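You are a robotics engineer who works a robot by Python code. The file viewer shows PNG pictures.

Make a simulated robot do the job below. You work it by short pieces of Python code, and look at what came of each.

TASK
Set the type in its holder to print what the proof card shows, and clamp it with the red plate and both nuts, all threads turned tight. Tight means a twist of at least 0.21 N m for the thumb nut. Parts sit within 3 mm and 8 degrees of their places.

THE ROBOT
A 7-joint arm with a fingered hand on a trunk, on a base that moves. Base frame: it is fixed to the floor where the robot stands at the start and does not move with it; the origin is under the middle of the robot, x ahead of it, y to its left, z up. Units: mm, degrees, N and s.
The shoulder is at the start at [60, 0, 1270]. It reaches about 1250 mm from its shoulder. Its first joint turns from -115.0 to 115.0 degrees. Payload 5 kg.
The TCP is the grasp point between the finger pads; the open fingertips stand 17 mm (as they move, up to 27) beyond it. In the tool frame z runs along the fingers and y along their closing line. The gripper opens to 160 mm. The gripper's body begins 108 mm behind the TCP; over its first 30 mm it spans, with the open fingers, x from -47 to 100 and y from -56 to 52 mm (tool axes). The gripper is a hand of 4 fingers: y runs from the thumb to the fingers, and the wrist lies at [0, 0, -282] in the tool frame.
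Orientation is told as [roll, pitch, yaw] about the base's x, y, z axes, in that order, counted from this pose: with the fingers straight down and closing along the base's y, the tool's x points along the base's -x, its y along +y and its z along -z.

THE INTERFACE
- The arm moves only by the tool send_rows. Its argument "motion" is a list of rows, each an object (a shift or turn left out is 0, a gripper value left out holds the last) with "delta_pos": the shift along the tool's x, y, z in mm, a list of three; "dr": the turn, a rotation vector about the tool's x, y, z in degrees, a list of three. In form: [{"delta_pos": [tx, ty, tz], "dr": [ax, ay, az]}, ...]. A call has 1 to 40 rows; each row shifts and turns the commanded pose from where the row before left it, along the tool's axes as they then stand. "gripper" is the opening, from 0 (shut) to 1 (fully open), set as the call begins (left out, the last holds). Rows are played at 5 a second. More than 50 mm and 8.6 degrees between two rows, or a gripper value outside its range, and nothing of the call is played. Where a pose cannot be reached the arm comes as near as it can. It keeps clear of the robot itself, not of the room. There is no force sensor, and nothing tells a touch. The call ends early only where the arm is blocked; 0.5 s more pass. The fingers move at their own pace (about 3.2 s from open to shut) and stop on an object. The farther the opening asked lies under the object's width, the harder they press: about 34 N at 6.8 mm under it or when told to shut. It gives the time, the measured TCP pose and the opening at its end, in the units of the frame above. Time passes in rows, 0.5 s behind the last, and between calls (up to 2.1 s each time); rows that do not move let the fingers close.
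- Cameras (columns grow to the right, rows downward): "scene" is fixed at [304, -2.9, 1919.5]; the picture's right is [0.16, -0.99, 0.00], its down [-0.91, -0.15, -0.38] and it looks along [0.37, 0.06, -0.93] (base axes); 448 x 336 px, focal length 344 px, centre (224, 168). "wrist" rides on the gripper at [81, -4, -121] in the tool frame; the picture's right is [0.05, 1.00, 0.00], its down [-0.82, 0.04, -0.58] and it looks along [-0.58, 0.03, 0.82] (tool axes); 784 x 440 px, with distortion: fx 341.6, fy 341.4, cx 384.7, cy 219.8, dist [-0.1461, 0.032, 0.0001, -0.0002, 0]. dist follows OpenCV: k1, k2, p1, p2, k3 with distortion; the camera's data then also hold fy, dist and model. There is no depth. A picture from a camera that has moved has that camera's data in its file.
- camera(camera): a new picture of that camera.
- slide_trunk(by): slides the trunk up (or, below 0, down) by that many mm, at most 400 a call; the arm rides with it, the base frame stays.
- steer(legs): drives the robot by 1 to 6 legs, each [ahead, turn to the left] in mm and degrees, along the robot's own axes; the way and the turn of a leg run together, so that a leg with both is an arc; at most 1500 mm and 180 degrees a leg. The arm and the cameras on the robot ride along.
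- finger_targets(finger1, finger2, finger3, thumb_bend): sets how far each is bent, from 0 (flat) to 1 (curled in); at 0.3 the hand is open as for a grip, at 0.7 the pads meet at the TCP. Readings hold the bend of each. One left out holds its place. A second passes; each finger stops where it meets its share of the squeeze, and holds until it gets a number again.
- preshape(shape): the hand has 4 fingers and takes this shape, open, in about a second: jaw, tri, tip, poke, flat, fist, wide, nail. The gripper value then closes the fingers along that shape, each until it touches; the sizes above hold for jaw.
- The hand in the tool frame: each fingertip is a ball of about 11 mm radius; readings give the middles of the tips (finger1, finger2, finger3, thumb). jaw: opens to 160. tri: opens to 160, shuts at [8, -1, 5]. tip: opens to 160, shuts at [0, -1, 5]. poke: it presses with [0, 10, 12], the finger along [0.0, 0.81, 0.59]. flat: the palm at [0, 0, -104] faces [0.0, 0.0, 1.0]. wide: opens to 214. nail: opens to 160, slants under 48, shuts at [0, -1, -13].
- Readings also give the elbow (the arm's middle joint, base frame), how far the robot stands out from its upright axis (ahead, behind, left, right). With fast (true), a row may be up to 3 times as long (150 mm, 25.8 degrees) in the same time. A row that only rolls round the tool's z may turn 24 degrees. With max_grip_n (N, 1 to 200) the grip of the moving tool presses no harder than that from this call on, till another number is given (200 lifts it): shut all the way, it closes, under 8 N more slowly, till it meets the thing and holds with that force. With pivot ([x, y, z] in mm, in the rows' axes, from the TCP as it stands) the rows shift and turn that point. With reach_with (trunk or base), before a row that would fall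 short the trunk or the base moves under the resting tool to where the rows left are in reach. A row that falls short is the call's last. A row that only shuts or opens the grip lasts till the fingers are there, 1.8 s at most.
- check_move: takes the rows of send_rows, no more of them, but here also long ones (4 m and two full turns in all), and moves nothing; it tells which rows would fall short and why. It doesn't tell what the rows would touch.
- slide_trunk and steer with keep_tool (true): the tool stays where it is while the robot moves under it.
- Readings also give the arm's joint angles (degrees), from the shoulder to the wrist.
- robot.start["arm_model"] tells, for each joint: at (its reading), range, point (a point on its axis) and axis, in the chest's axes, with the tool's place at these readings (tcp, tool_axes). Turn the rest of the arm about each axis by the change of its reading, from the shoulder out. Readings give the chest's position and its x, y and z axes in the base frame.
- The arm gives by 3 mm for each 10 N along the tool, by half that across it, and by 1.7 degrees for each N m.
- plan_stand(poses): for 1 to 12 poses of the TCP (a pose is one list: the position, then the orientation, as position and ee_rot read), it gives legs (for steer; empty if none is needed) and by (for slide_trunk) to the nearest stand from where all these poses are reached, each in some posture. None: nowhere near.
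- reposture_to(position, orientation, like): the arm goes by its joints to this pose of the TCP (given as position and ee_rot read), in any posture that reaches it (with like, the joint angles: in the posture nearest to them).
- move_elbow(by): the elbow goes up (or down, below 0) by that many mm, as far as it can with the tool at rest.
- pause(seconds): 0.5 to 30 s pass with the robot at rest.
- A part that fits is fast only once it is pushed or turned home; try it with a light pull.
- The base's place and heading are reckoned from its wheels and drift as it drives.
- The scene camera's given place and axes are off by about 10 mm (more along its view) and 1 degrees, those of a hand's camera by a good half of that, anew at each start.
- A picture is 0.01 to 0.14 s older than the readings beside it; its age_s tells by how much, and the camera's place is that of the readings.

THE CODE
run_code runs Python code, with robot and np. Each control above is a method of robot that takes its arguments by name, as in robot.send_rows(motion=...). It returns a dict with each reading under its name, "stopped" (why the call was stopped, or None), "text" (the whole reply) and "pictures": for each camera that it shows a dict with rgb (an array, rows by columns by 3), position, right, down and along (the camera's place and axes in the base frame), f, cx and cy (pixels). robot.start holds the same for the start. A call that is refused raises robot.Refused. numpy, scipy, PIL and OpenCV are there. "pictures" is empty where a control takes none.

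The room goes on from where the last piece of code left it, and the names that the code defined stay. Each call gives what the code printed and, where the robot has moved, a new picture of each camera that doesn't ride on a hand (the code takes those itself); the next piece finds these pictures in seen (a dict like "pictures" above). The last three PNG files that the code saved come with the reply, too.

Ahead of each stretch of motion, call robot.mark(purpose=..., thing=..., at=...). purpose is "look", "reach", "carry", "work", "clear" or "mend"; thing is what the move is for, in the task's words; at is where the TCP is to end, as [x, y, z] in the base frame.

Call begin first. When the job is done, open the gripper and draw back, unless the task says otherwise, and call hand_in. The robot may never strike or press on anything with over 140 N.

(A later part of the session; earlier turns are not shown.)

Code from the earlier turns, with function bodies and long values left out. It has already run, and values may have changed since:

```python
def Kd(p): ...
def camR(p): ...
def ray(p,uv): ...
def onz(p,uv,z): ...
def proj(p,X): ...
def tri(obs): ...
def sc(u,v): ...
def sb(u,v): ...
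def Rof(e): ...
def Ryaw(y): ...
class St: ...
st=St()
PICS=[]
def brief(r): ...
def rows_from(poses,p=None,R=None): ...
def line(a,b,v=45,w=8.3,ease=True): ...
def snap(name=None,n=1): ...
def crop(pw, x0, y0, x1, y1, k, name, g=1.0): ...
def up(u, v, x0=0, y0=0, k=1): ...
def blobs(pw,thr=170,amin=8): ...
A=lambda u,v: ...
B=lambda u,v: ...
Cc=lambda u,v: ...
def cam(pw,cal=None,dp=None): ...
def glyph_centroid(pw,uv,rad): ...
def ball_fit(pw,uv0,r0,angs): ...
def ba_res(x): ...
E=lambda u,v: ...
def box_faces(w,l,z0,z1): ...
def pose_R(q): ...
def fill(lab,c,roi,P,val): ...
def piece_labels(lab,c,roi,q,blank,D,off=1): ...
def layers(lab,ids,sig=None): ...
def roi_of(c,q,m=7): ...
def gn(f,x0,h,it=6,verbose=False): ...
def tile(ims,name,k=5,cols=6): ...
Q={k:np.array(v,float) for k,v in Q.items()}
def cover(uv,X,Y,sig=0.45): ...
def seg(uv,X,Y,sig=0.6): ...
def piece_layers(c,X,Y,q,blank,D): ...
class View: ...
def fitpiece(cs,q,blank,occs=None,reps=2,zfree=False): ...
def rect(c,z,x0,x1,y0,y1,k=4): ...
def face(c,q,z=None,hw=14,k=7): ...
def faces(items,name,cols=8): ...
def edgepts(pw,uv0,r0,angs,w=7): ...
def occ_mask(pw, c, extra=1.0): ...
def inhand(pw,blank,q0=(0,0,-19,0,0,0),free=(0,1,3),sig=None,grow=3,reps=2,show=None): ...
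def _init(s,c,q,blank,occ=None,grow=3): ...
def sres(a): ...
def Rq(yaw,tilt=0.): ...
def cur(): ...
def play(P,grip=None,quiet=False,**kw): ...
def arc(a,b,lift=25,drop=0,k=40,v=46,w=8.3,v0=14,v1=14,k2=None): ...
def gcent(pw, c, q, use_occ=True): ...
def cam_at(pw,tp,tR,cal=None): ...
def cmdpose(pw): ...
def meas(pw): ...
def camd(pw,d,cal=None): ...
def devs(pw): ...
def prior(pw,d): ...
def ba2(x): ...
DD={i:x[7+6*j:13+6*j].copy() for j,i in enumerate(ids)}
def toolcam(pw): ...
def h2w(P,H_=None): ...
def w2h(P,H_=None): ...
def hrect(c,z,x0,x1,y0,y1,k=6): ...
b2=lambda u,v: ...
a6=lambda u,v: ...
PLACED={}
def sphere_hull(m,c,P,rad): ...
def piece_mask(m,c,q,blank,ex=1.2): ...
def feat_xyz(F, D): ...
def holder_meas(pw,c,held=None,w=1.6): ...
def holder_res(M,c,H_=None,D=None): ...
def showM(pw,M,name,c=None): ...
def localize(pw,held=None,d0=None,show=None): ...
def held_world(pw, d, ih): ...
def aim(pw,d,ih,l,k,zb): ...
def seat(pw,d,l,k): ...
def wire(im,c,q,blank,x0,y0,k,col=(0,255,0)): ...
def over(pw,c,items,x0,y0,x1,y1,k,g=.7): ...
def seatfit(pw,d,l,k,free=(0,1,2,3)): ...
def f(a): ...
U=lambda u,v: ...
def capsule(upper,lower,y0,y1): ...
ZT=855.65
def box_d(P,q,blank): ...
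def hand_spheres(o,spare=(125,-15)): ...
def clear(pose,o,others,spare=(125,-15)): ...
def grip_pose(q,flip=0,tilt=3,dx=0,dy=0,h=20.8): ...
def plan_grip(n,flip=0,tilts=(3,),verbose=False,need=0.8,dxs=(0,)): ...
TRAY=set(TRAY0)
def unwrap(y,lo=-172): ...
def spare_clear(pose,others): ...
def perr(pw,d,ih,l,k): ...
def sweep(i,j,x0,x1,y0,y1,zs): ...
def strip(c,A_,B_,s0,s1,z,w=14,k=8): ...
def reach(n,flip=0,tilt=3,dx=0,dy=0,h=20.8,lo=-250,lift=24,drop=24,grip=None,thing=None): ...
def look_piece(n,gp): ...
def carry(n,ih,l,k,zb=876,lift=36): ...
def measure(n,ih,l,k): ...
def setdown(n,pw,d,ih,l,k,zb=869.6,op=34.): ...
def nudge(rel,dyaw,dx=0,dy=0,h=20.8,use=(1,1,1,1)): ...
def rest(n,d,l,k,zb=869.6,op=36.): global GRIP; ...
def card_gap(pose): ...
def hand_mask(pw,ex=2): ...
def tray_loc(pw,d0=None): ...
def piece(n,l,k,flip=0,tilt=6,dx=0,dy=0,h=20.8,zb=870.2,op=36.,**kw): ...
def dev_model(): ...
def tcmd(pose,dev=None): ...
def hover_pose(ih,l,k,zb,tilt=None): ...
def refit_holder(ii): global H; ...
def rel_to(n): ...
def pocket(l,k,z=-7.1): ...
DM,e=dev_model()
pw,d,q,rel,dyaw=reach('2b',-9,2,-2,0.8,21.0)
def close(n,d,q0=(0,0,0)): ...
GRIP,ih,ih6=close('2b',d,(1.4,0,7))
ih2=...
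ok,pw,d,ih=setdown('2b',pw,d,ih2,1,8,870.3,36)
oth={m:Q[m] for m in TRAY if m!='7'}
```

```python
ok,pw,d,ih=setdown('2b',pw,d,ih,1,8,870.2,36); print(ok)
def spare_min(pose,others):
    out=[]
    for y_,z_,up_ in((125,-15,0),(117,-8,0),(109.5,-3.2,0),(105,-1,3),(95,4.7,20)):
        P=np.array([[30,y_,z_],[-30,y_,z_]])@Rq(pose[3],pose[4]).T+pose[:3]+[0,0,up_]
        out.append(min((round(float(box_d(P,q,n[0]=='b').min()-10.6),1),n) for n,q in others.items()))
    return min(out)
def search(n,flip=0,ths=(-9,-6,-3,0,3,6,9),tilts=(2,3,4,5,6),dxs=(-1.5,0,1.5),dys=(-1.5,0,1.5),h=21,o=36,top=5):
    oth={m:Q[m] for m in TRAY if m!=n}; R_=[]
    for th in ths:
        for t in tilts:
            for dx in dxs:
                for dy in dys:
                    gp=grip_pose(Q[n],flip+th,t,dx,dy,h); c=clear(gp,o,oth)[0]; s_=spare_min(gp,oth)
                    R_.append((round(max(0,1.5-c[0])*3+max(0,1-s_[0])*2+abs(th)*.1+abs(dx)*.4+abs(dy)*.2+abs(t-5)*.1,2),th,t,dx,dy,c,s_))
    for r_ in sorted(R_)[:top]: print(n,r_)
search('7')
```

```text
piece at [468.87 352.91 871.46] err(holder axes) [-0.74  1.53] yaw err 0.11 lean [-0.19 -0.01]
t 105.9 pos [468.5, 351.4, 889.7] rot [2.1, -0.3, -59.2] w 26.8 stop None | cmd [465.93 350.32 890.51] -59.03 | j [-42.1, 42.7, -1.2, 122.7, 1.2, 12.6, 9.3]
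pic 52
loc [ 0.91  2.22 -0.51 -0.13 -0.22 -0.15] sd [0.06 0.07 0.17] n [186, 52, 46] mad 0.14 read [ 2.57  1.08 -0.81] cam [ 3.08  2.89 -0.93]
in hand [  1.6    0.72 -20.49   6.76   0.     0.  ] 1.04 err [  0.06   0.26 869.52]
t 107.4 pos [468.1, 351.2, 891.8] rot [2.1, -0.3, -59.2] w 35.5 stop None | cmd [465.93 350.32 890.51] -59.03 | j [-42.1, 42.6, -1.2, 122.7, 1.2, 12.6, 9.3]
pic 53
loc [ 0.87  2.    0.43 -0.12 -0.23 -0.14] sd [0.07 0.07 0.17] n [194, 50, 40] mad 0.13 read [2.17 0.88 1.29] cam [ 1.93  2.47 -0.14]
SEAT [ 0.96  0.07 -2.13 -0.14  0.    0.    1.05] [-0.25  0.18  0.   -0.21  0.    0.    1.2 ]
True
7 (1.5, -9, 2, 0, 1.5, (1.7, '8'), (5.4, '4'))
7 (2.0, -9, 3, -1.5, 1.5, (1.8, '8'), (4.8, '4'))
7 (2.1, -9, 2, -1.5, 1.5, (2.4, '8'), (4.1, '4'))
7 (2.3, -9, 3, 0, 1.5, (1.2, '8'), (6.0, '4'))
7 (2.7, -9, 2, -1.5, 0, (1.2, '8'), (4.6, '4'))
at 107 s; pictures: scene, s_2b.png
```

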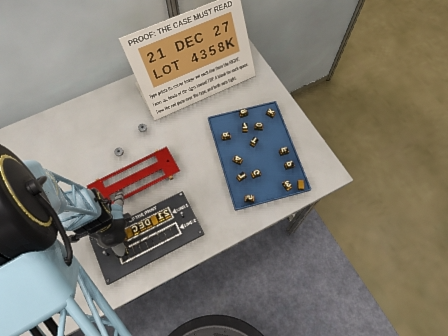

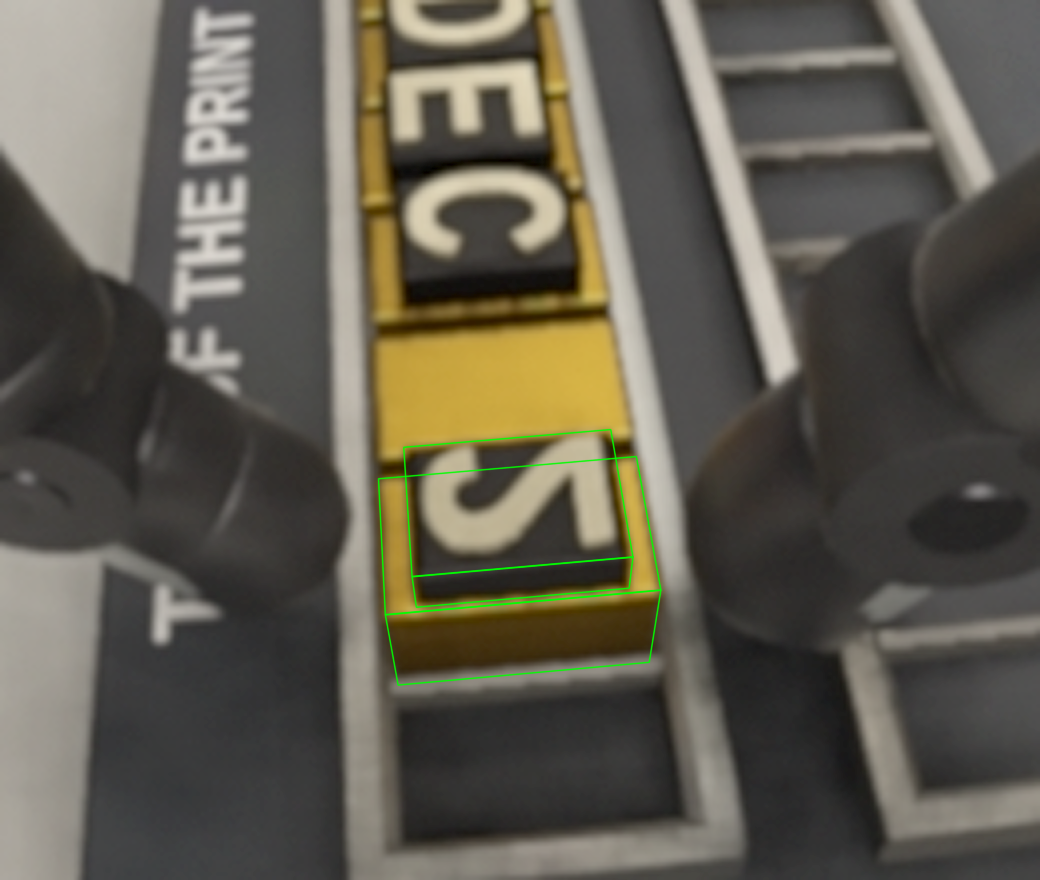

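```python
def rest(n,d,l,k,zb=869.6,op=36.,q0=(0,0,0)):
    global GRIP
    GRIP,ih,ih6=close(n,d,q0); crop(GRIP,280,160,540,330,3,'g_%s.png'%n,0.7)
    if not(max(abs(ih6[4:]))<4.5 and abs(ih[0])<3 and 23<st.last['grip_width']<29.5): print('CHECK GRIP'); return False,ih
    pw,d,ih2,er=carry(n,ih,l,k)
    if np.abs(ih2-ih)[[0,1,3]].max()>1.8: print('SHIFTED'); crop(pw,280,130,540,360,5,'c.png',0.7); return False,ih2
    ok,pw,d,ih=setdown(n,pw,d,ih2,l,k,zb,op)
    if (l,k) not in PLACED and perr(pw,d,ih,l,k)[2]<zb+2 and np.abs(perr(pw,d,ih,l,k)[:2]).max()<2.5: ok,pw,d,ih=setdown(n,pw,d,ih,l,k,zb,op)
    print('ok',ok); return ok,ih
def piece(n,l,k,flip=0,th=0,tilt=6,dx=0,dy=0,h=20.8,zb=871.0,op=36.,**kw):
    global DM
    DM,_=dev_model()
    pw,d,q,rel,dyaw=reach(n,flip+th,tilt,dx,dy,h,**kw); Q[n]=q; dyaw+=th
    crop(pw,150,100,670,400,2,'r_%s.png'%n,0.7)
    if abs(rel[0]+dx)>3 or abs(rel[1])>4.5 or abs(dyaw)>5 or abs(rel[2]+h)>3: print('CHECK REACH'); return False,None
    if abs(rel[0]+dx)>1.8 or abs(rel[2]+h)>1.2 or abs(dyaw)>3: nudge(rel,dyaw,dx,0,h,(1,0,1,1)); rel[0]=-dx; dyaw=0
    return rest(n,d,l,k,zb,op,(rel[0],0,0.8*(dyaw-th)))
ok,ih=piece('7',1,9,th=-8,tilt=2,dx=-.5,dy=1.3,h=21,zb=870.2)
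```

```text
7 [909.23  43.73 876.65  92.9    2.  ] [(2.3, '8'), (7.6, '4'), (17.8, 'T')] [(7.6, '4'), (3.0, '4'), (4.5, '4'), (20.5, '4')]
t 112.3 pos [910.2, 42.2, 878.7] rot [2.1, 0.2, 92.8] w 35.7 stop None | cmd [907.88  42.34 876.58] 92.9 | j [15.5, 73.7, 39.2, 62.3, -44.8, 60.1, -157.4]
pic 54
tray loc [ 0.81  1.57  1.75 -0.14  0.03 -0.12] {'O': 0.2, 'T': 0.0} read [ 2.32 -0.14  2.12] cam [1.43 2.36 1.73]
piece [911.3   42.96 855.65  99.38] 0.79 was [910.5   44.3  855.65 100.9 ] rel to tool [ -1.07  -2.56 -22.67] dyaw 6.6
t 113.0 pos [909.6, 42.5, 875.4] rot [2.1, 0.2, 91.4] w 35.7 stop None | cmd [907.95  40.77 874.9 ] 91.5 | j [15.4, 73.8, 38.9, 62.1, -44.6, 60.0, -156.3]
t 114.3 pos [909.7, 42.5, 875.0] rot [2.1, 0.2, 91.4] w 27.4 stop None | cmd [907.95  40.77 874.9 ] 91.5 | j [15.4, 73.8, 38.9, 62.1, -44.6, 59.9, -156.3]
[0.13, 0.64, 0.13, 0.63] [[30.2, 111.6, -4.2], [0.3, 23.0, 5.8], [-30.1, 110.9, -3.8], [0.5, -25.8, 4.7]]
pic 55
tray loc [ 1.22  1.7   0.49 -0.1  -0.03 -0.06] {'O': 0.2, 'T': 0.5, 'L': 0.5} read [1.75 1.73 0.1 ] cam [1.15 1.45 0.96]
in hand [  0.6   -0.08 -19.74   6.26   0.     0.  ] 0.68 free [  0.42  -0.34 -19.74   5.91  -0.65   0.54] 0.68
t 119.1 pos [456.1, 368.7, 895.0] rot [1.9, -0.3, -58.2] w 27.4 stop None | cmd [454.62 367.23 895.08] -58.25 | j [-44.1, 42.2, -1.0, 122.4, 0.4, 13.4, 11.1]
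pic 56
loc [ 0.67  1.76  0.18 -0.17 -0.26  0.16] sd [0.11 0.1  0.24] n [182, 51, 39] mad 0.15 read [ 1.48  1.47 -0.08] cam [ 1.74  3.02 -0.09]
in hand [  0.61   0.22 -19.74   5.91   0.     0.  ] 0.84 err [ -0.1    0.93 875.52]
piece at [455.9  368.53 875.52] err(holder axes) [-0.1   0.93] yaw err -0.19 lean [-0.29 -0.1 ]
t 119.9 pos [456.0, 368.7, 889.4] rot [2.1, -0.1, -57.9] w 27.4 stop None | cmd [453.95 366.57 889.76] -58.06 | j [-44.0, 42.9, -1.0, 122.4, 0.3, 12.7, 11.0]
pic 57
loc [ 1.2   2.   -0.42 -0.19 -0.21  0.08] sd [0.1  0.11 0.21] n [186, 43, 40] mad 0.13 read [ 2.05  2.13 -0.36] cam [ 1.89  2.19 -0.62]
in hand [  0.61   0.23 -19.74   5.89   0.     0.  ] 0.93 err [  0.13   0.55 869.6 ]
t 121.4 pos [456.0, 368.7, 889.8] rot [2.1, -0.1, -57.9] w 36.3 stop None | cmd [453.95 366.57 889.76] -58.06 | j [-44.0, 42.8, -1.0, 122.4, 0.3, 12.8, 11.0]
pic 58
loc [ 1.26  1.94  0.15 -0.15 -0.21  0.06] sd [0.1  0.11 0.21] n [193, 34, 42] mad 0.13 read [2.05 2.13 0.04] cam [ 2.01  2.2  -0.21]
SEAT [ 0.82  0.37 -1.48 -0.66  0.    0.    1.1 ] [-0.01  0.44  0.   -0.72  0.    0.    1.21]
ok True
at 121 s; pictures: scene, r_7.png, g_7.png, s_7.png
```

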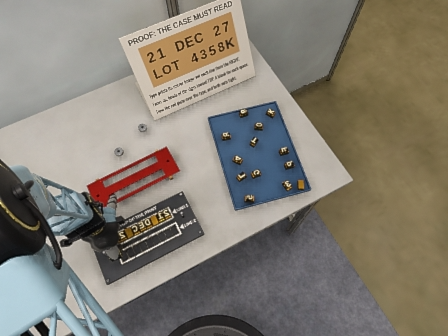

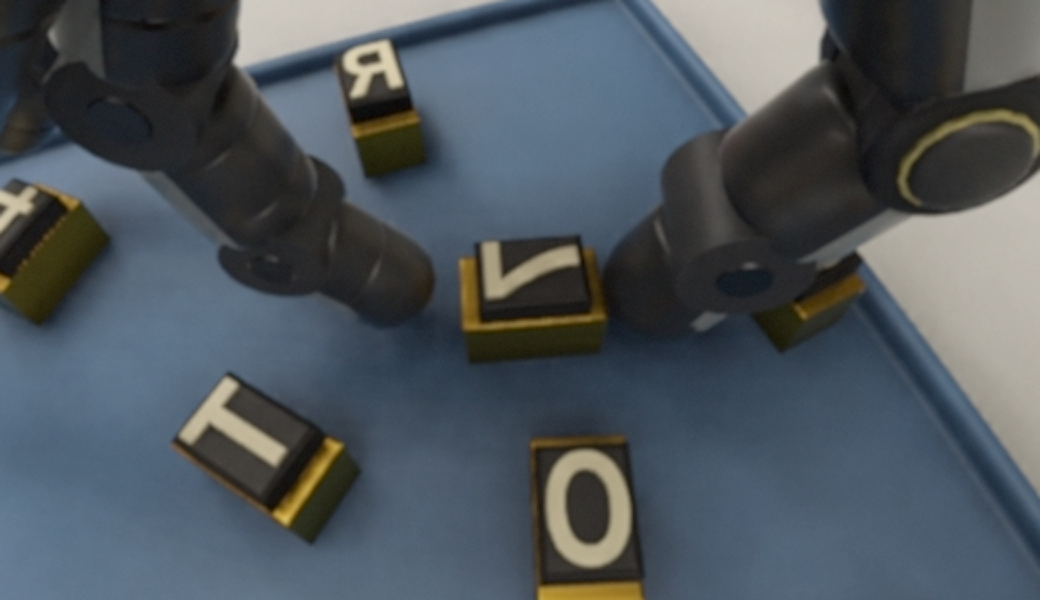

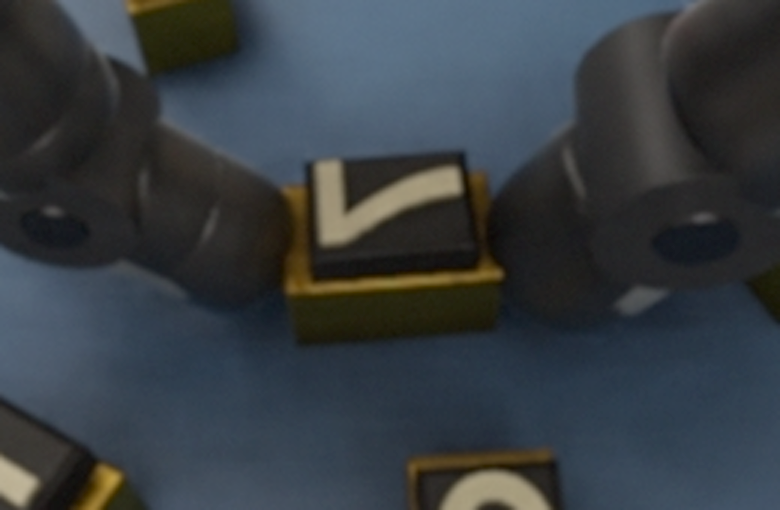

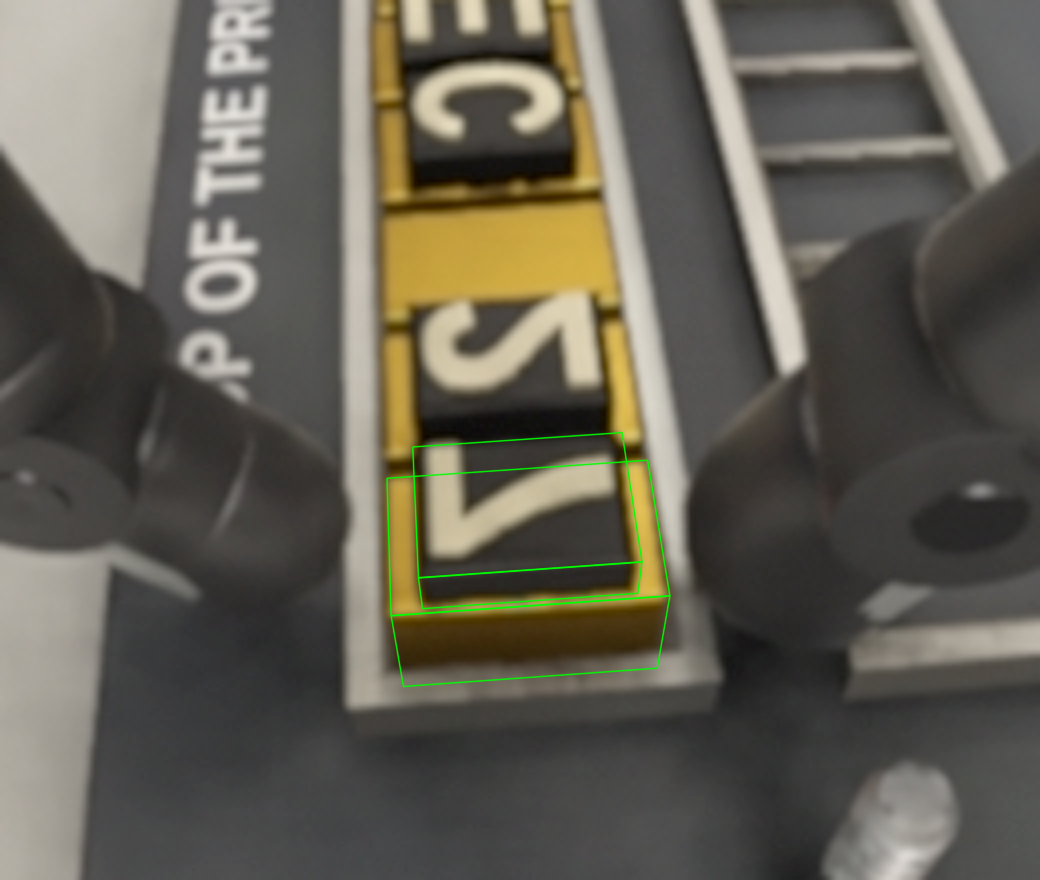

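```python
def world_obs(excl=None):
    o={m:Q[m] for m in TRAY if m!=excl}
    o.update({n+'@':pocket(*lk) for lk,n in PLACED.items()}); return o
def path_clear(P,o,held=None,excl=None):
    A_=np.array([cur()]+list(P)); A_=np.vstack([np.linspace(A_[i],A_[i+1],6)[1:] for i in range(len(A_)-1)])
    obs=world_obs(excl); S=np.vstack([hand_spheres(o),hand_spheres(o,(95,4.7))[-18:]]) if held is not None else hand_spheres(o); best=(99,'',0)
    for j,a in enumerate(A_):
        if np.linalg.norm(a[:2]-A_[0,:2])<1.5 or np.linalg.norm(a[:2]-A_[-1,:2])<1.5: continue
        Pw=S[:,:3]@Rq(a[3],a[4]).T+a[:3]; rad=S[:,3]
        if held is not None:
            Cn=np.array([[x_,y_,0] for x_ in(-9,0,9) for y_ in(-15,-5,5,15)])+held[:3]; Pw=np.vstack([Pw,Cn@pose_R([0,0,0,a[3]]).T+a[:3]]); rad=np.r_[rad,np.zeros(12)]
        for n,q in obs.items():
            if np.linalg.norm(q[:2]-a[:2])<170:
                c=(box_d(Pw,q,n[0]=='b')-rad).min()
                if c<best[0]: best=(round(float(c),1),n,j//5)
        W=w2h(Pw)
        for sx in(123.5,-123.5):
            c=(np.sqrt(np.maximum(np.hypot(W[:,0]-sx,W[:,1])-4,0)**2+np.maximum(W[:,2]-34.5,0)**2)-rad).min()
            if c<best[0]: best=(round(float(c),1),'stud',j//5)
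    return best
def checked(P):
    ck=robot.check_move(motion=rows_from([(a[:3],Rq(a[3],a[4])) for a in P]))['text']
    if not ck.startswith('every row is in reach'): print(ck); raise RuntimeError('reach')
def reach(n,flip=0,tilt=3,dx=0,dy=0,h=20.8,lo=-250,lift=24,drop=24,grip=None,thing=None):
    gp=grip_pose(Q[n],flip,tilt,dx,dy,h); gp[3]=unwrap(gp[3],lo)
    oth={m:Q[m] for m in TRAY if m!=n}; print(n,gp,clear(gp,36,oth)[:3],spare_min(gp,oth))
    for k_ in(32,45,60):
        P=arc(cur(),tcmd(gp),lift=lift,drop=drop,k=k_,k2=k_+8,v0=12,v1=8); pc=path_clear(P,36)
        if pc[0]>4.5: break
    print('path',pc,len(P))
    if pc[0]<3: raise RuntimeError('path')
    checked(P)
    robot.mark(purpose='reach',thing=thing or ('blank' if n[0]=='b' else 'type '+n[0]),at=[float(v) for v in gp[:3]])
    play(P,grip=grip)
    return look_piece(n,gp)
def carry(n,ih,l,k,zb=876.5,lift=36):
    tg=hover_pose(ih,l,k,zb); TRAY.discard(n)
    for k_ in(34,48,62):
        P=arc(cur(),tg,lift=lift,drop=22,k=k_,k2=k_+6,v0=7,v1=8); pc=path_clear(P,27,ih)
        if pc[0]>6: break
    print('path',pc,len(P))
    if pc[0]<3: raise RuntimeError('path')
    checked(P)
    robot.mark(purpose='carry',thing='blank' if n[0]=='b' else 'type '+n[0],at=[float(tg[0]),float(tg[1]),float(tg[2]-6)])
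    r=play(P)
    if r['grip_width']<22: raise RuntimeError('lost')
    return measure(n,ih,l,k)
for tilt,h in((3,21.3),(5,21),(6,20.8)):
    for zb in(870.5,871.5):
        pk=pocket(2,5); pk[2]=zb; print(tilt,zb,[clear(grip_pose(pk,0,tilt,0,0,h),o,{'x':pocket(1,5)})[0][0] for o in(26,33,36)])
search('L',top=4)
for n in('O','T','4','3','5','8','K'): print(n,unwrap(Q[n][3],-250).round())
```

```text
3 870.5 [1.8, 0.0, -0.8]
3 871.5 [2.5, 0.7, 0.0]
5 870.5 [2.6, 0.8, 0.1]
5 871.5 [3.4, 1.6, 0.8]
6 870.5 [3.0, 1.2, 0.5]
6 871.5 [3.8, 2.0, 1.1]
L (0.6, 6, 5, 0, 0, (2.0, 'G'), (14.2, 'T'))
L (0.7, 6, 4, 0, 0, (1.9, 'G'), (13.6, 'T'))
L (0.7, 6, 6, 0, 0, (2.1, 'G'), (15.1, 'T'))
L (0.8, 6, 3, 0, 0, (1.8, 'G'), (13.0, 'T'))
O 7.0
T 66.0
4 -196.0
3 -49.0
5 10.0
8 -149.0
K -205.0
at 121 s; pictures: none, as the robot has not moved
```

```python
ok,ih=piece('L',2,1,th=6,tilt=6,h=20.8,zb=871.3)
```

```text
L [ 725.92   25.99  876.45 -127.34    6.  ] [(2.1, 'G'), (8.6, 'rim'), (23.1, '4')] (15.0, 'T')
path (8.8, 'stud', 6) 14
t 124.7 pos [725.2, 24.8, 876.8] rot [6.2, -0.1, -127.5] w 36.1 stop None | cmd [725.23  23.87 875.42] -127.34 | j [-14.6, 51.1, -13.8, 105.2, 18.0, 21.1, 27.1]
pic 59
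tray loc [-0.08  0.79 -0.2  -0.14 -0.06 -0.04] {'5': 2.8, 'T': 0.2, '4': 2.4} read [-0.03  0.93  1.38] cam [0.64 1.67 1.06]
piece [726.68  26.05 855.65 225.84] 0.68 was [725.92  25.99 855.65 226.66] rel to tool [ -2.03   0.38 -19.57] dyaw -6.78
t 125.4 pos [726.5, 25.7, 877.8] rot [6.1, -0.1, -128.4] w 35.8 stop None | cmd [726.46  25.49 876.65] -128.12 | j [-14.9, 51.1, -14.1, 104.8, 18.3, 21.7, 27.8]
t 126.5 pos [726.5, 27.3, 876.7] rot [6.1, -0.1, -128.4] w 27.6 stop None | cmd [726.46  25.49 876.65] -128.12 | j [-15.0, 51.2, -14.1, 104.8, 18.3, 21.5, 27.9]
[0.11, 0.64, 0.12, 0.63] [[30.6, 113.6, -6.0], [0.6, 21.8, 5.7], [-29.6, 113.1, -5.2], [-0.6, -26.2, 4.2]]
pic 60
tray loc [-0.09  1.83 -1.02 -0.1  -0.02 -0.11] {'5': 3.0, 'T': 0.3, '4': 1.0} read [0.04 1.81 0.05] cam [-0.15  2.61 -0.59]
in hand [  1.24  -0.32 -19.98  -5.09   0.     0.  ] 0.62 free [  1.51   0.3  -19.98  -4.34   1.89  -0.48] 0.6
path (10.8, 'stud', 10) 14
t 129.8 pos [513.9, 202.8, 895.5] rot [6.1, -0.2, -47.0] w 26.9 stop None | cmd [512.67 201.78 895.61] -46.9 | j [-19.4, 39.9, 4.0, 131.1, -9.3, 3.4, -11.3]
pic 61
loc [ 0.94  0.85  1.02 -0.09 -0.18 -0.11] sd [0.1  0.09 0.2 ] n [69, 0, 28] mad 0.09 read [ 1.23  1.02 -0.11] cam [0.71 1.74 0.19]
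in hand [  1.32  -0.1  -19.98  -5.16   0.     0.  ] 0.73 err [  0.02   0.36 876.66]
piece at [514.5  201.57 876.66] err(holder axes) [0.02 0.36] yaw err -0.18 lean [-0.18 -0.08]
t 130.4 pos [512.8, 202.9, 889.9] rot [6.1, 0.0, -47.1] w 26.9 stop None | cmd [512.37 201.57 890.25] -46.73 | j [-19.6, 40.6, 3.8, 130.9, -9.3, 2.8, -11.3]
pic 62
loc [ 1.3   1.56  0.7  -0.09 -0.13 -0.3 ] sd [0.09 0.08 0.2 ] n [63, 0, 29] mad 0.08 read [ 0.43  1.33 -0.35] cam [1.38 3.46 1.37]
in hand [  1.36  -0.15 -19.98  -5.19   0.     0.  ] 0.75 err [ -0.3    0.66 870.98]
t 131.9 pos [512.9, 202.8, 890.3] rot [6.1, -0.1, -47.1] w 36.0 stop None | cmd [512.37 201.57 890.25] -46.73 | j [-19.6, 40.5, 3.8, 130.9, -9.3, 2.8, -11.3]
pic 63
loc [ 1.46  1.54  1.16 -0.06 -0.19 -0.3 ] sd [0.09 0.08 0.21] n [67, 0, 21] mad 0.09 read [0.53 1.23 0.05] cam [1.5  3.4  1.72]
SEAT [-0.55  0.22  0.95  0.14  0.    0.    0.99] [-0.03  0.34  0.    0.16  0.    0.    0.94]
ok True
at 132 s; pictures: scene, r_L.png, g_L.png, s_L.png
```

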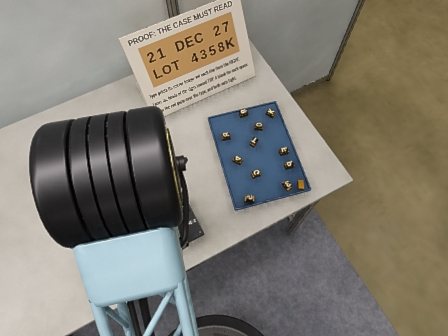

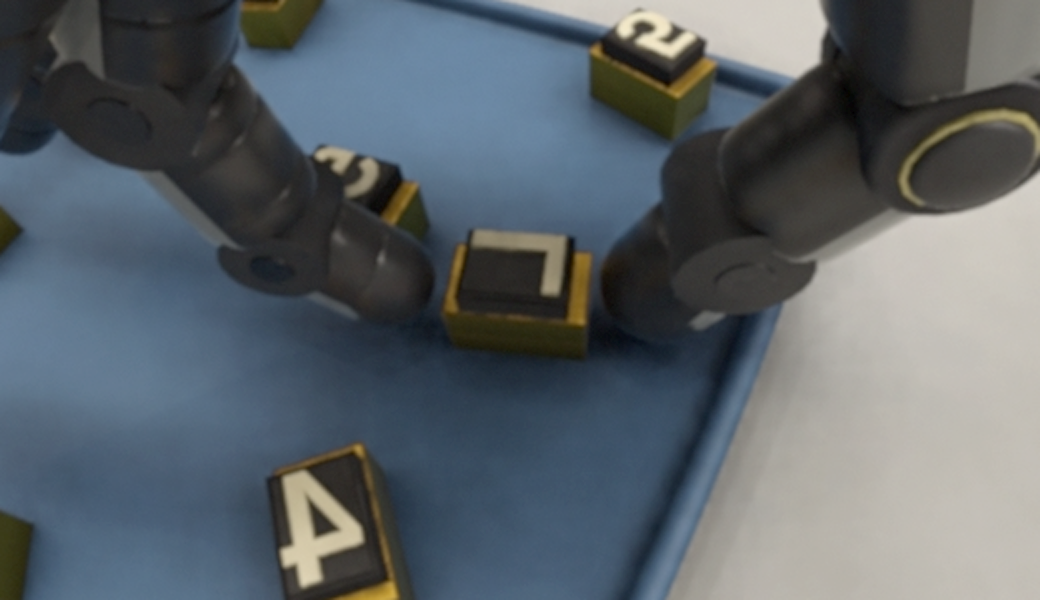

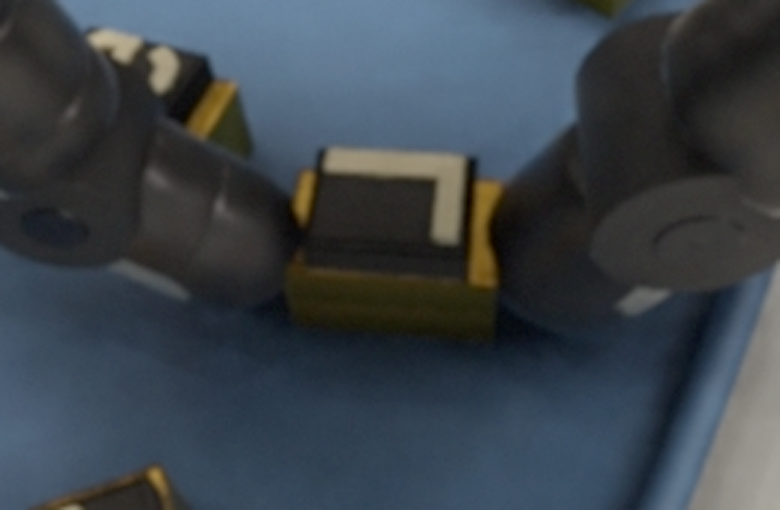

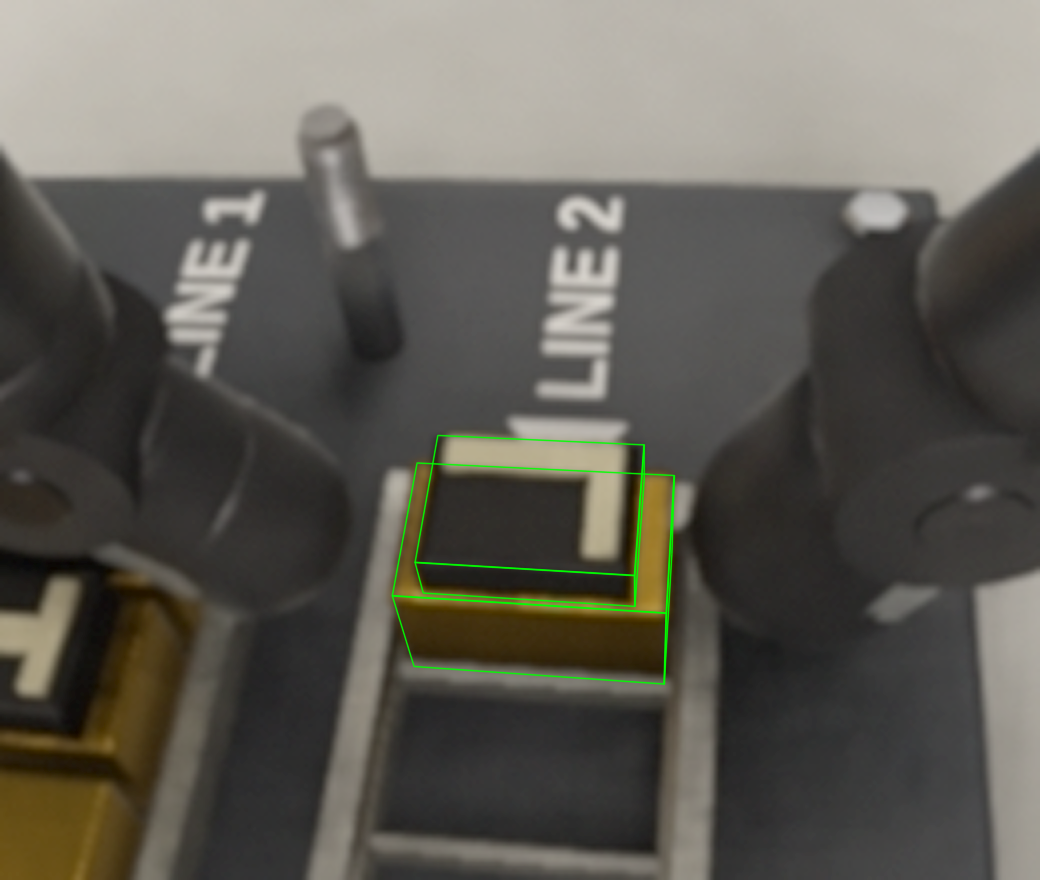

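```python
c=camd(PICS[60],DD[60])
for k in('5','4','G','T'):
    qq,e,_=fitpiece([c],Q[k],False,[hand_mask(PICS[60],0)>0],reps=2); print(k,qq,round(e,2),qq-Q[k])
search('O',ths=(-3,0,3),tilts=(5,6),top=1)
ok,ih=piece('O',2,2,tilt=5,h=20.8,zb=871.2)
if ok:
    search('T',ths=(-3,0,3),tilts=(5,6),top=1)
    ok,ih=piece('T',2,3,tilt=5,h=20.8,zb=870.8)
```

```text
5 [655.44  -9.72 855.65  10.43] 1.21 [1.25 0.26 0.   0.52]
4 [782.67  48.15 855.65 163.37] 0.84 [ 0.62  0.9   0.   -1.04]
G [743.91 -19.37 855.65 391.58] 0.7 [ 0.64  0.82  0.   -0.29]
T [860.45   3.52 855.65  65.59] 0.85 [0.11 0.33 0.   0.02]
O (0.1, 0, 6, 0, 0, (15.8, 'R'), (1.9, 'R'))
O [923.21  -4.39 876.45   6.76   5.  ] [(13.7, 'R'), (31.0, 'K'), (33.0, '8')] (0.0, 'R')
path (9.4, 'L@', 1) 15
t 135.4 pos [925.1, -4.7, 877.5] rot [4.8, -0.1, 6.3] w 36.3 stop None | cmd [922.72  -5.66 876.25] 6.76 | j [15.3, 71.6, 28.6, 60.5, -27.8, 54.5, -84.6]
pic 64
tray loc [ 1.02  1.67 -0.53 -0.23 -0.19 -0.37] {'K': 0.6} read [2.38 0.96 1.25] cam [ 1.55  1.61 -0.34]
piece [923.62  -4.44 855.65   7.  ] 0.87 was [923.21  -4.39 855.65   6.76] rel to tool [ -0.17  -0.43 -20.07] dyaw 0.61
t 136.7 pos [923.5, -4.7, 875.6] rot [4.7, -0.2, 6.3] w 26.1 stop None | cmd [922.72  -5.66 876.25] 6.76 | j [15.3, 71.6, 28.5, 60.6, -27.8, 54.4, -84.5]
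[0.14, 0.64, 0.14, 0.63] [[30.4, 110.0, -2.8], [-0.1, 22.1, 5.8], [-29.7, 108.6, -2.6], [0.3, -26.4, 4.2]]
pic 65
tray loc [ 0.59  1.79 -0.8  -0.24 -0.26 -0.36] {'K': 0.5} read [ 0.78  0.96 -0.65] cam [ 1.18  1.51 -0.45]
in hand [ -0.21  -0.03 -19.8    0.56   0.     0.  ] 0.78 free [ -0.07  -0.42 -19.8    0.02  -0.97  -0.37] 0.78
path (7.7, 'L@', 14) 16
t 140.5 pos [501.4, 217.9, 896.4] rot [5.0, -0.1, -52.6] w 26.1 stop None | cmd [500.44 216.78 895.43] -52.55 | j [-23.6, 39.8, 2.5, 131.1, -8.2, 4.3, -4.0]
pic 66
loc [ 0.98  1.09  1.13 -0.14  0.    0.09] sd [0.1  0.1  0.21] n [66, 0, 24] mad 0.1 read [0.96 1.12 0.97] cam [1.14 2.41 0.74]
in hand [ -0.31   0.54 -19.8    0.33   0.     0.  ] 0.83 err [ -0.21   0.6  876.76]
piece at [501.65 218.4  876.76] err(holder axes) [-0.21  0.6 ] yaw err -0.14 lean [-0.11  0.08]
t 141.5 pos [501.6, 219.1, 889.5] rot [5.1, -0.2, -52.4] w 26.1 stop None | cmd [500.09 216.24 889.87] -52.42 | j [-23.9, 40.5, 2.1, 131.1, -8.3, 3.4, -3.9]
pic 67
loc [ 1.19  1.6   0.38 -0.09 -0.12  0.  ] sd [0.09 0.09 0.2 ] n [62, 1, 24] mad 0.1 read [ 1.51  2.86 -0.37] cam [2.15 2.84 0.99]
in hand [ -0.34   0.51 -19.8    0.35   0.     0.  ] 0.83 err [ -0.28   0.5  870.45]
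t 143.0 pos [501.6, 219.1, 889.8] rot [5.0, -0.2, -52.4] w 35.5 stop None | cmd [500.09 216.24 889.87] -52.42 | j [-23.9, 40.5, 2.1, 131.1, -8.2, 3.4, -3.9]
pic 68
loc [ 1.25  1.72  0.56 -0.1  -0.12  0.  ] sd [0.09 0.08 0.21] n [73, 0, 16] mad 0.08 read [ 1.51  2.86 -0.07] cam [2.05 2.93 1.19]
SEAT [ 0.32  0.61 -0.5  -0.1   0.    0.    1.24] [ 0.05  0.57  0.   -0.2   0.    0.    1.3 ]
ok True
T (0.0, 0, 5, 0, 0, (23.8, '4'), (5.9, '4'))
T [860.34   3.19 876.45  65.57   5.  ] [(23.7, '4'), (30.1, 'G'), (32.5, 'rim')] (5.8, '4')
path (10.8, 'T', 15) 18
t 147.1 pos [859.8, 2.6, 876.9] rot [4.7, 0.1, 65.4] w 35.8 stop None | cmd [859.15   1.97 876.13] 65.57 | j [22.5, 71.4, 41.3, 71.6, -45.5, 58.0, -130.4]
pic 69
no signs
piece [860.93   2.71 855.65  65.83] 0.73 was [860.34   3.19 855.65  65.57] rel to tool [  0.11  -0.8  -21.14] dyaw 0.31
t 148.4 pos [859.6, 2.7, 876.8] rot [5.0, 0.1, 65.4] w 25.7 stop None | cmd [859.15   1.97 876.13] 65.57 | j [22.4, 71.4, 41.3, 71.5, -45.4, 58.1, -130.5]
[0.14, 0.64, 0.15, 0.64] [[30.5, 110.4, -2.8], [-0.1, 23.3, 5.9], [-30.2, 110.0, -4.6], [0.2, -24.7, 4.2]]
pic 70
tray loc [ 0.98  1.07  0.45 -0.11 -0.09 -0.19] {'K': 0.0} read [0.45 0.73 0.67] cam [1.9  2.06 0.24]
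in hand [  0.67   0.83 -20.92  -0.03   0.     0.  ] 0.61 free [  0.56   0.88 -20.92   0.09   0.19   0.32] 0.61
path (7.8, 'O@', 16) 18
t 152.5 pos [487.9, 234.1, 895.9] rot [4.7, -0.2, -51.8] w 25.8 stop None | cmd [486.3  233.27 896.6 ] -51.97 | j [-26.3, 39.8, 2.3, 131.6, -11.7, 4.0, 1.5]
pic 71
loc [ 1.53  0.76 -0.81 -0.34  0.03  0.09] sd [0.09 0.09 0.19] n [82, 2, 24] mad 0.09 read [ 1.6   0.83 -0.7 ] cam [ 1.97  2.21 -0.62]
in hand [  0.54   1.21 -20.92   0.13   0.     0.  ] 0.7 err [  0.53   0.47 874.87]
piece at [489.1  234.23 874.87] err(holder axes) [0.53 0.47] yaw err 0.24 lean [-0.25  0.23]
t 153.4 pos [487.8, 235.4, 893.2] rot [4.8, -0.1, -52.3] w 25.8 stop None | cmd [485.61 233.4  892.53] -52.21 | j [-26.7, 40.2, 2.0, 131.5, -11.4, 3.6, 1.8]
pic 72
loc [ 1.65  1.42  0.07 -0.29  0.03 -0.08] sd [0.08 0.08 0.19] n [84, 1, 24] mad 0.1 read [2.19 2.   0.67] cam [ 2.22  2.97 -0.23]
in hand [  0.51   1.26 -20.92   0.14   0.     0.  ] 0.69 err [ -0.49   0.55 871.67]
t 154.9 pos [487.8, 235.5, 893.5] rot [4.8, -0.1, -52.3] w 35.5 stop None | cmd [485.61 233.4  892.53] -52.21 | j [-26.7, 40.2, 2.0, 131.5, -11.4, 3.6, 1.8]
pic 73
loc [ 1.7   1.53  0.34 -0.31  0.03 -0.08] sd [0.08 0.08 0.18] n [92, 2, 16] mad 0.08 read [2.19 2.1  0.97] cam [2.22 3.06 0.07]
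SEAT [-0.25 -0.19 -0.79  0.08  0.    0.    0.87] [-0.69 -0.24  0.    0.02  0.    0.    0.9 ]
ok True
at 155 s; pictures: scene, r_T.png, g_T.png, s_T.png
```

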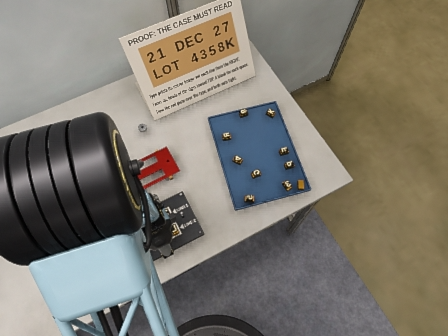

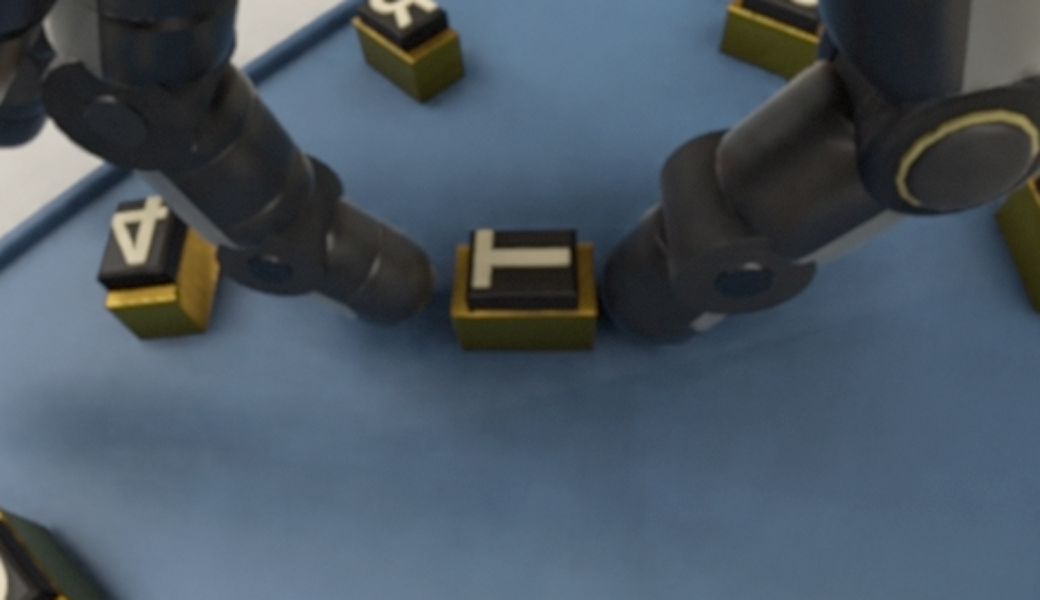

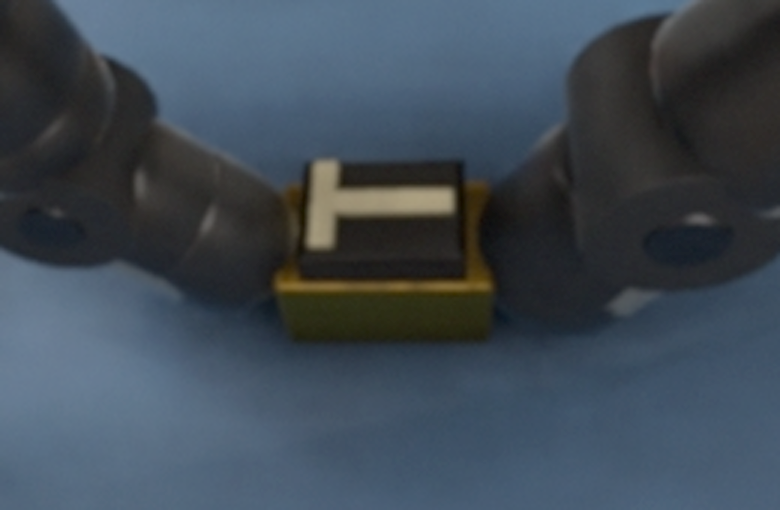

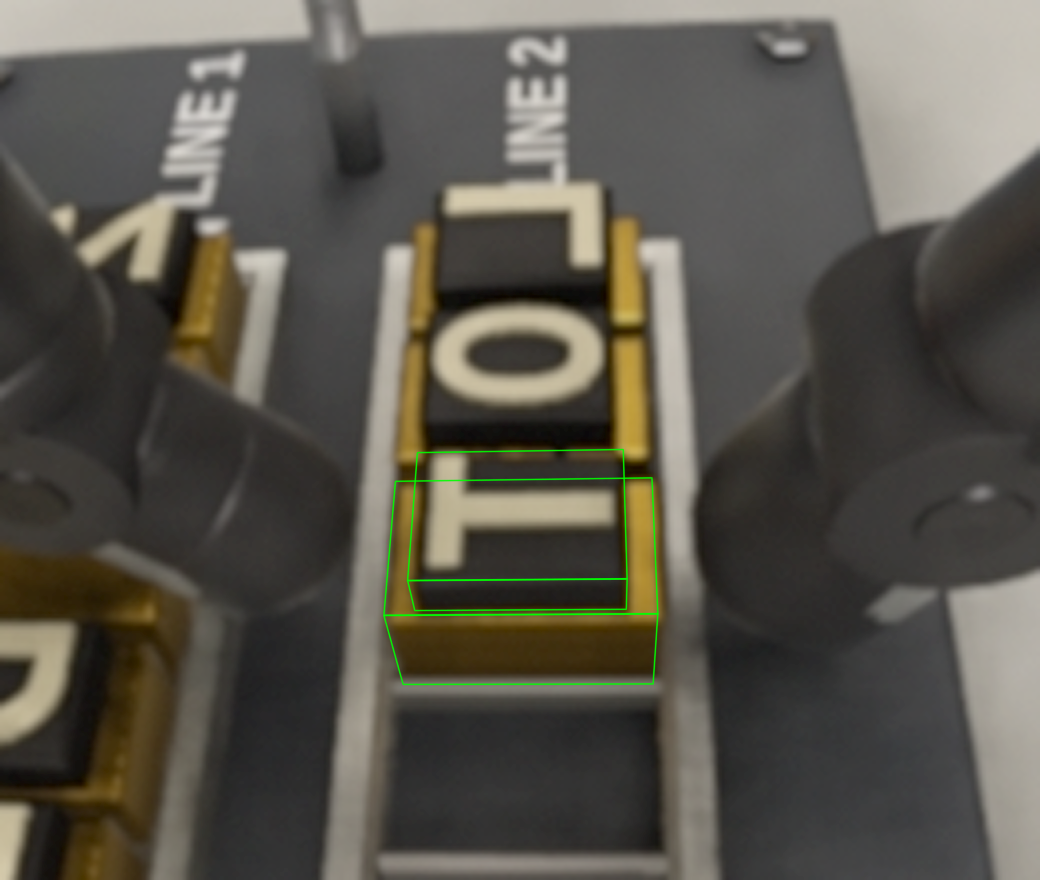

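```python
for i in(28,29,24):
    c=camd(PICS[i],DD[i])
    for k in('b1','3'):
        if i==24 and k=='b1': continue
        qq,e,_=fitpiece([c],Q[k],k[0]=='b',[hand_mask(PICS[i],0)>0],reps=2); print(i,k,qq,round(e,2),qq-Q[k])
for n,flip in(('b1',180),('3',0)):
    oth={m:Q[m] for m in TRAY if m!=n}
    for t,h in((3,21.3),(3,22.2),(5,21.5),(6,21)):
        print(n,t,h,[clear(grip_pose(Q[n],flip,t,0,0,h),o,oth)[0] for o in(36,31,26)],spare_min(grip_pose(Q[n],flip,t,0,0,h),oth))
```

```text
28 b1 [ 729.93 -168.45  855.65   96.  ] 1.59 [ 0.34 -0.46  0.   -1.62]
28 3 [ 720.84 -125.58  855.65  -49.32] 0.67 [ 0.65 -1.32  0.    0.18]
29 b1 [ 728.12 -167.9   855.65   95.68] 1.99 [-1.47  0.09  0.   -1.94]
29 3 [ 720.27 -125.17  855.65  -49.44] 0.82 [ 0.08 -0.91  0.    0.06]
24 3 [ 720.31 -124.14  855.65  -48.78] 1.12 [0.12 0.12 0.   0.72]
b1 3 21.3 [(1.0, 'rim'), (-0.2, 'rim'), (-1.0, 'rim')] (1.0, 'F')
b1 3 22.2 [(1.7, 'rim'), (0.6, 'rim'), (-0.2, 'rim')] (1.5, 'F')
b1 5 21.5 [(0.1, 'rim'), (-1.0, 'rim'), (-1.7, 'rim')] (3.7, 'F')
b1 6 21 [(-0.7, 'rim'), (-1.9, 'rim'), (-2.6, 'rim')] (4.8, 'F')
3 3 21.3 [(-2.1, 'rim'), (-1.7, 'rim'), (-1.0, 'rim')] (9.0, 'F')
3 3 22.2 [(-1.2, 'rim'), (-0.9, 'rim'), (-0.1, 'rim')] (9.3, 'F')
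3 5 21.5 [(-3.0, 'rim'), (-2.4, 'rim'), (-1.5, 'rim')] (10.5, 'F')
3 6 21 [(-4.0, 'rim'), (-3.4, 'rim'), (-2.4, 'rim')] (11.2, 'F')
at 155 s; pictures: none, as the robot has not moved
```

```python
Q['b1']=np.array([729.5,-168.1,ZT,96.8]); Q['3']=np.array([720.4,-124.8,ZT,-49.4]); Q['4']=np.array([782.5,47.9,ZT,163.4])
ok,ih=piece('b1',2,4,flip=180,tilt=3,h=22.2,zb=871.2)
if ok: search('4',ths=(-3,0,3),tilts=(5,6),top=1)
```

```text
b1 [ 729.5  -168.1   877.85  -83.2     3.  ] [(1.7, 'rim'), (12.2, 'F'), (18.9, 'P')] (2.4, 'F')
path (11.8, 'T@', 1) 15
t 158.3 pos [729.5, -166.0, 878.5] rot [3.0, -0.1, -83.2] w 35.7 stop None | cmd [ 729.54 -169.23  877.09] -83.2 | j [18.9, 52.1, 6.0, 99.8, -8.7, 25.8, -14.4]
pic 74
tray loc [-0.35  2.06  0.52 -0.18  0.09 -0.07] {'F': 0.3, '3': 0.2} read [-0.04  3.23  1.41] cam [ 0.04  3.29 -0.27]
piece [ 729.97 -167.85  855.65   97.23] 0.76 was [ 729.5  -168.1   855.65   96.8 ] rel to tool [  0.77   0.69 -21.96] dyaw 0.5
t 159.6 pos [729.6, -167.8, 878.5] rot [2.9, -0.2, -83.1] w 26.7 stop None | cmd [ 729.54 -169.23  877.09] -83.2 | j [18.8, 52.0, 5.9, 99.8, -8.7, 25.9, -14.3]
[0.16, 0.64, 0.15, 0.63] [[30.4, 108.0, -1.3], [-0.2, 22.8, 5.5], [-29.3, 110.3, -2.8], [-0.8, -24.6, 3.3]]
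pic 75
tray loc [-0.6   2.33  1.52 -0.26  0.1   0.08] {'F': 0.2, '3': 0.3} read [0.06 1.43 1.41] cam [-0.72  2.46  2.13]
in hand [  1.44  -0.16 -22.96   1.18   0.     0.  ] 0.62 free [  1.63  -0.25 -22.96   0.92  -0.46  -0.71] 0.62
path (9.1, 'T@', 14) 16
t 163.3 pos [474.9, 251.5, 900.6] rot [2.9, 0.2, -53.4] w 26.7 stop None | cmd [473.65 250.93 898.86] -53.17 | j [-28.3, 39.5, 3.0, 130.9, -11.7, 6.8, 5.5]
pic 76
loc [ 0.78  1.05  0.33  0.1   0.15 -0.15] sd [0.08 0.08 0.18] n [108, 1, 27] mad 0.06 read [1.25 0.57 1.74] cam [ 1.27  1.55 -0.54]
in hand [  1.37  -0.18 -22.96   2.06   0.     0.  ] 1.27 err [ -0.26  -0.4  876.23]
piece at [475.04 250.81 876.23] err(holder axes) [-0.26 -0.4 ] yaw err 0.73 lean [0.17 0.05]
t 164.2 pos [474.9, 252.3, 893.9] rot [2.9, -0.2, -53.9] w 26.7 stop None | cmd [474.12 250.98 893.83] -53.9 | j [-29.4, 40.2, 2.0, 130.6, -11.4, 6.5, 6.1]
pic 77
loc [ 0.78  0.73 -0.02 -0.38  0.01  0.07] sd [0.08 0.08 0.17] n [102, 1, 24] mad 0.07 read [0.78 1.32 0.07] cam [ 3.07  0.77 -0.  ]
in hand [  1.32  -0.19 -22.96   1.93   0.     0.  ] 1.05 err [  0.38  -0.29 870.86]
t 165.7 pos [474.8, 252.5, 894.1] rot [2.9, -0.2, -53.9] w 36.8 stop None | cmd [474.12 250.98 893.83] -53.9 | j [-29.4, 40.2, 2.0, 130.6, -11.4, 6.5, 6.1]
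pic 78
loc [ 0.66  0.84  0.18 -0.4   0.01  0.07] sd [0.08 0.08 0.17] n [114, 1, 16] mad 0.07 read [0.68 1.52 0.27] cam [3.01 0.94 0.23]
SEAT [ 3.29  0.5  -7.12  0.    0.    0.    1.29] [-0.61  0.23  0.    0.27  0.    0.    1.36]
ok True
4 (0.0, 0, 5, 0, 0, (16.3, 'rim'), (12.3, 'G'))
at 166 s; pictures: scene, r_b1.png, g_b1.png, s_b1.png
```

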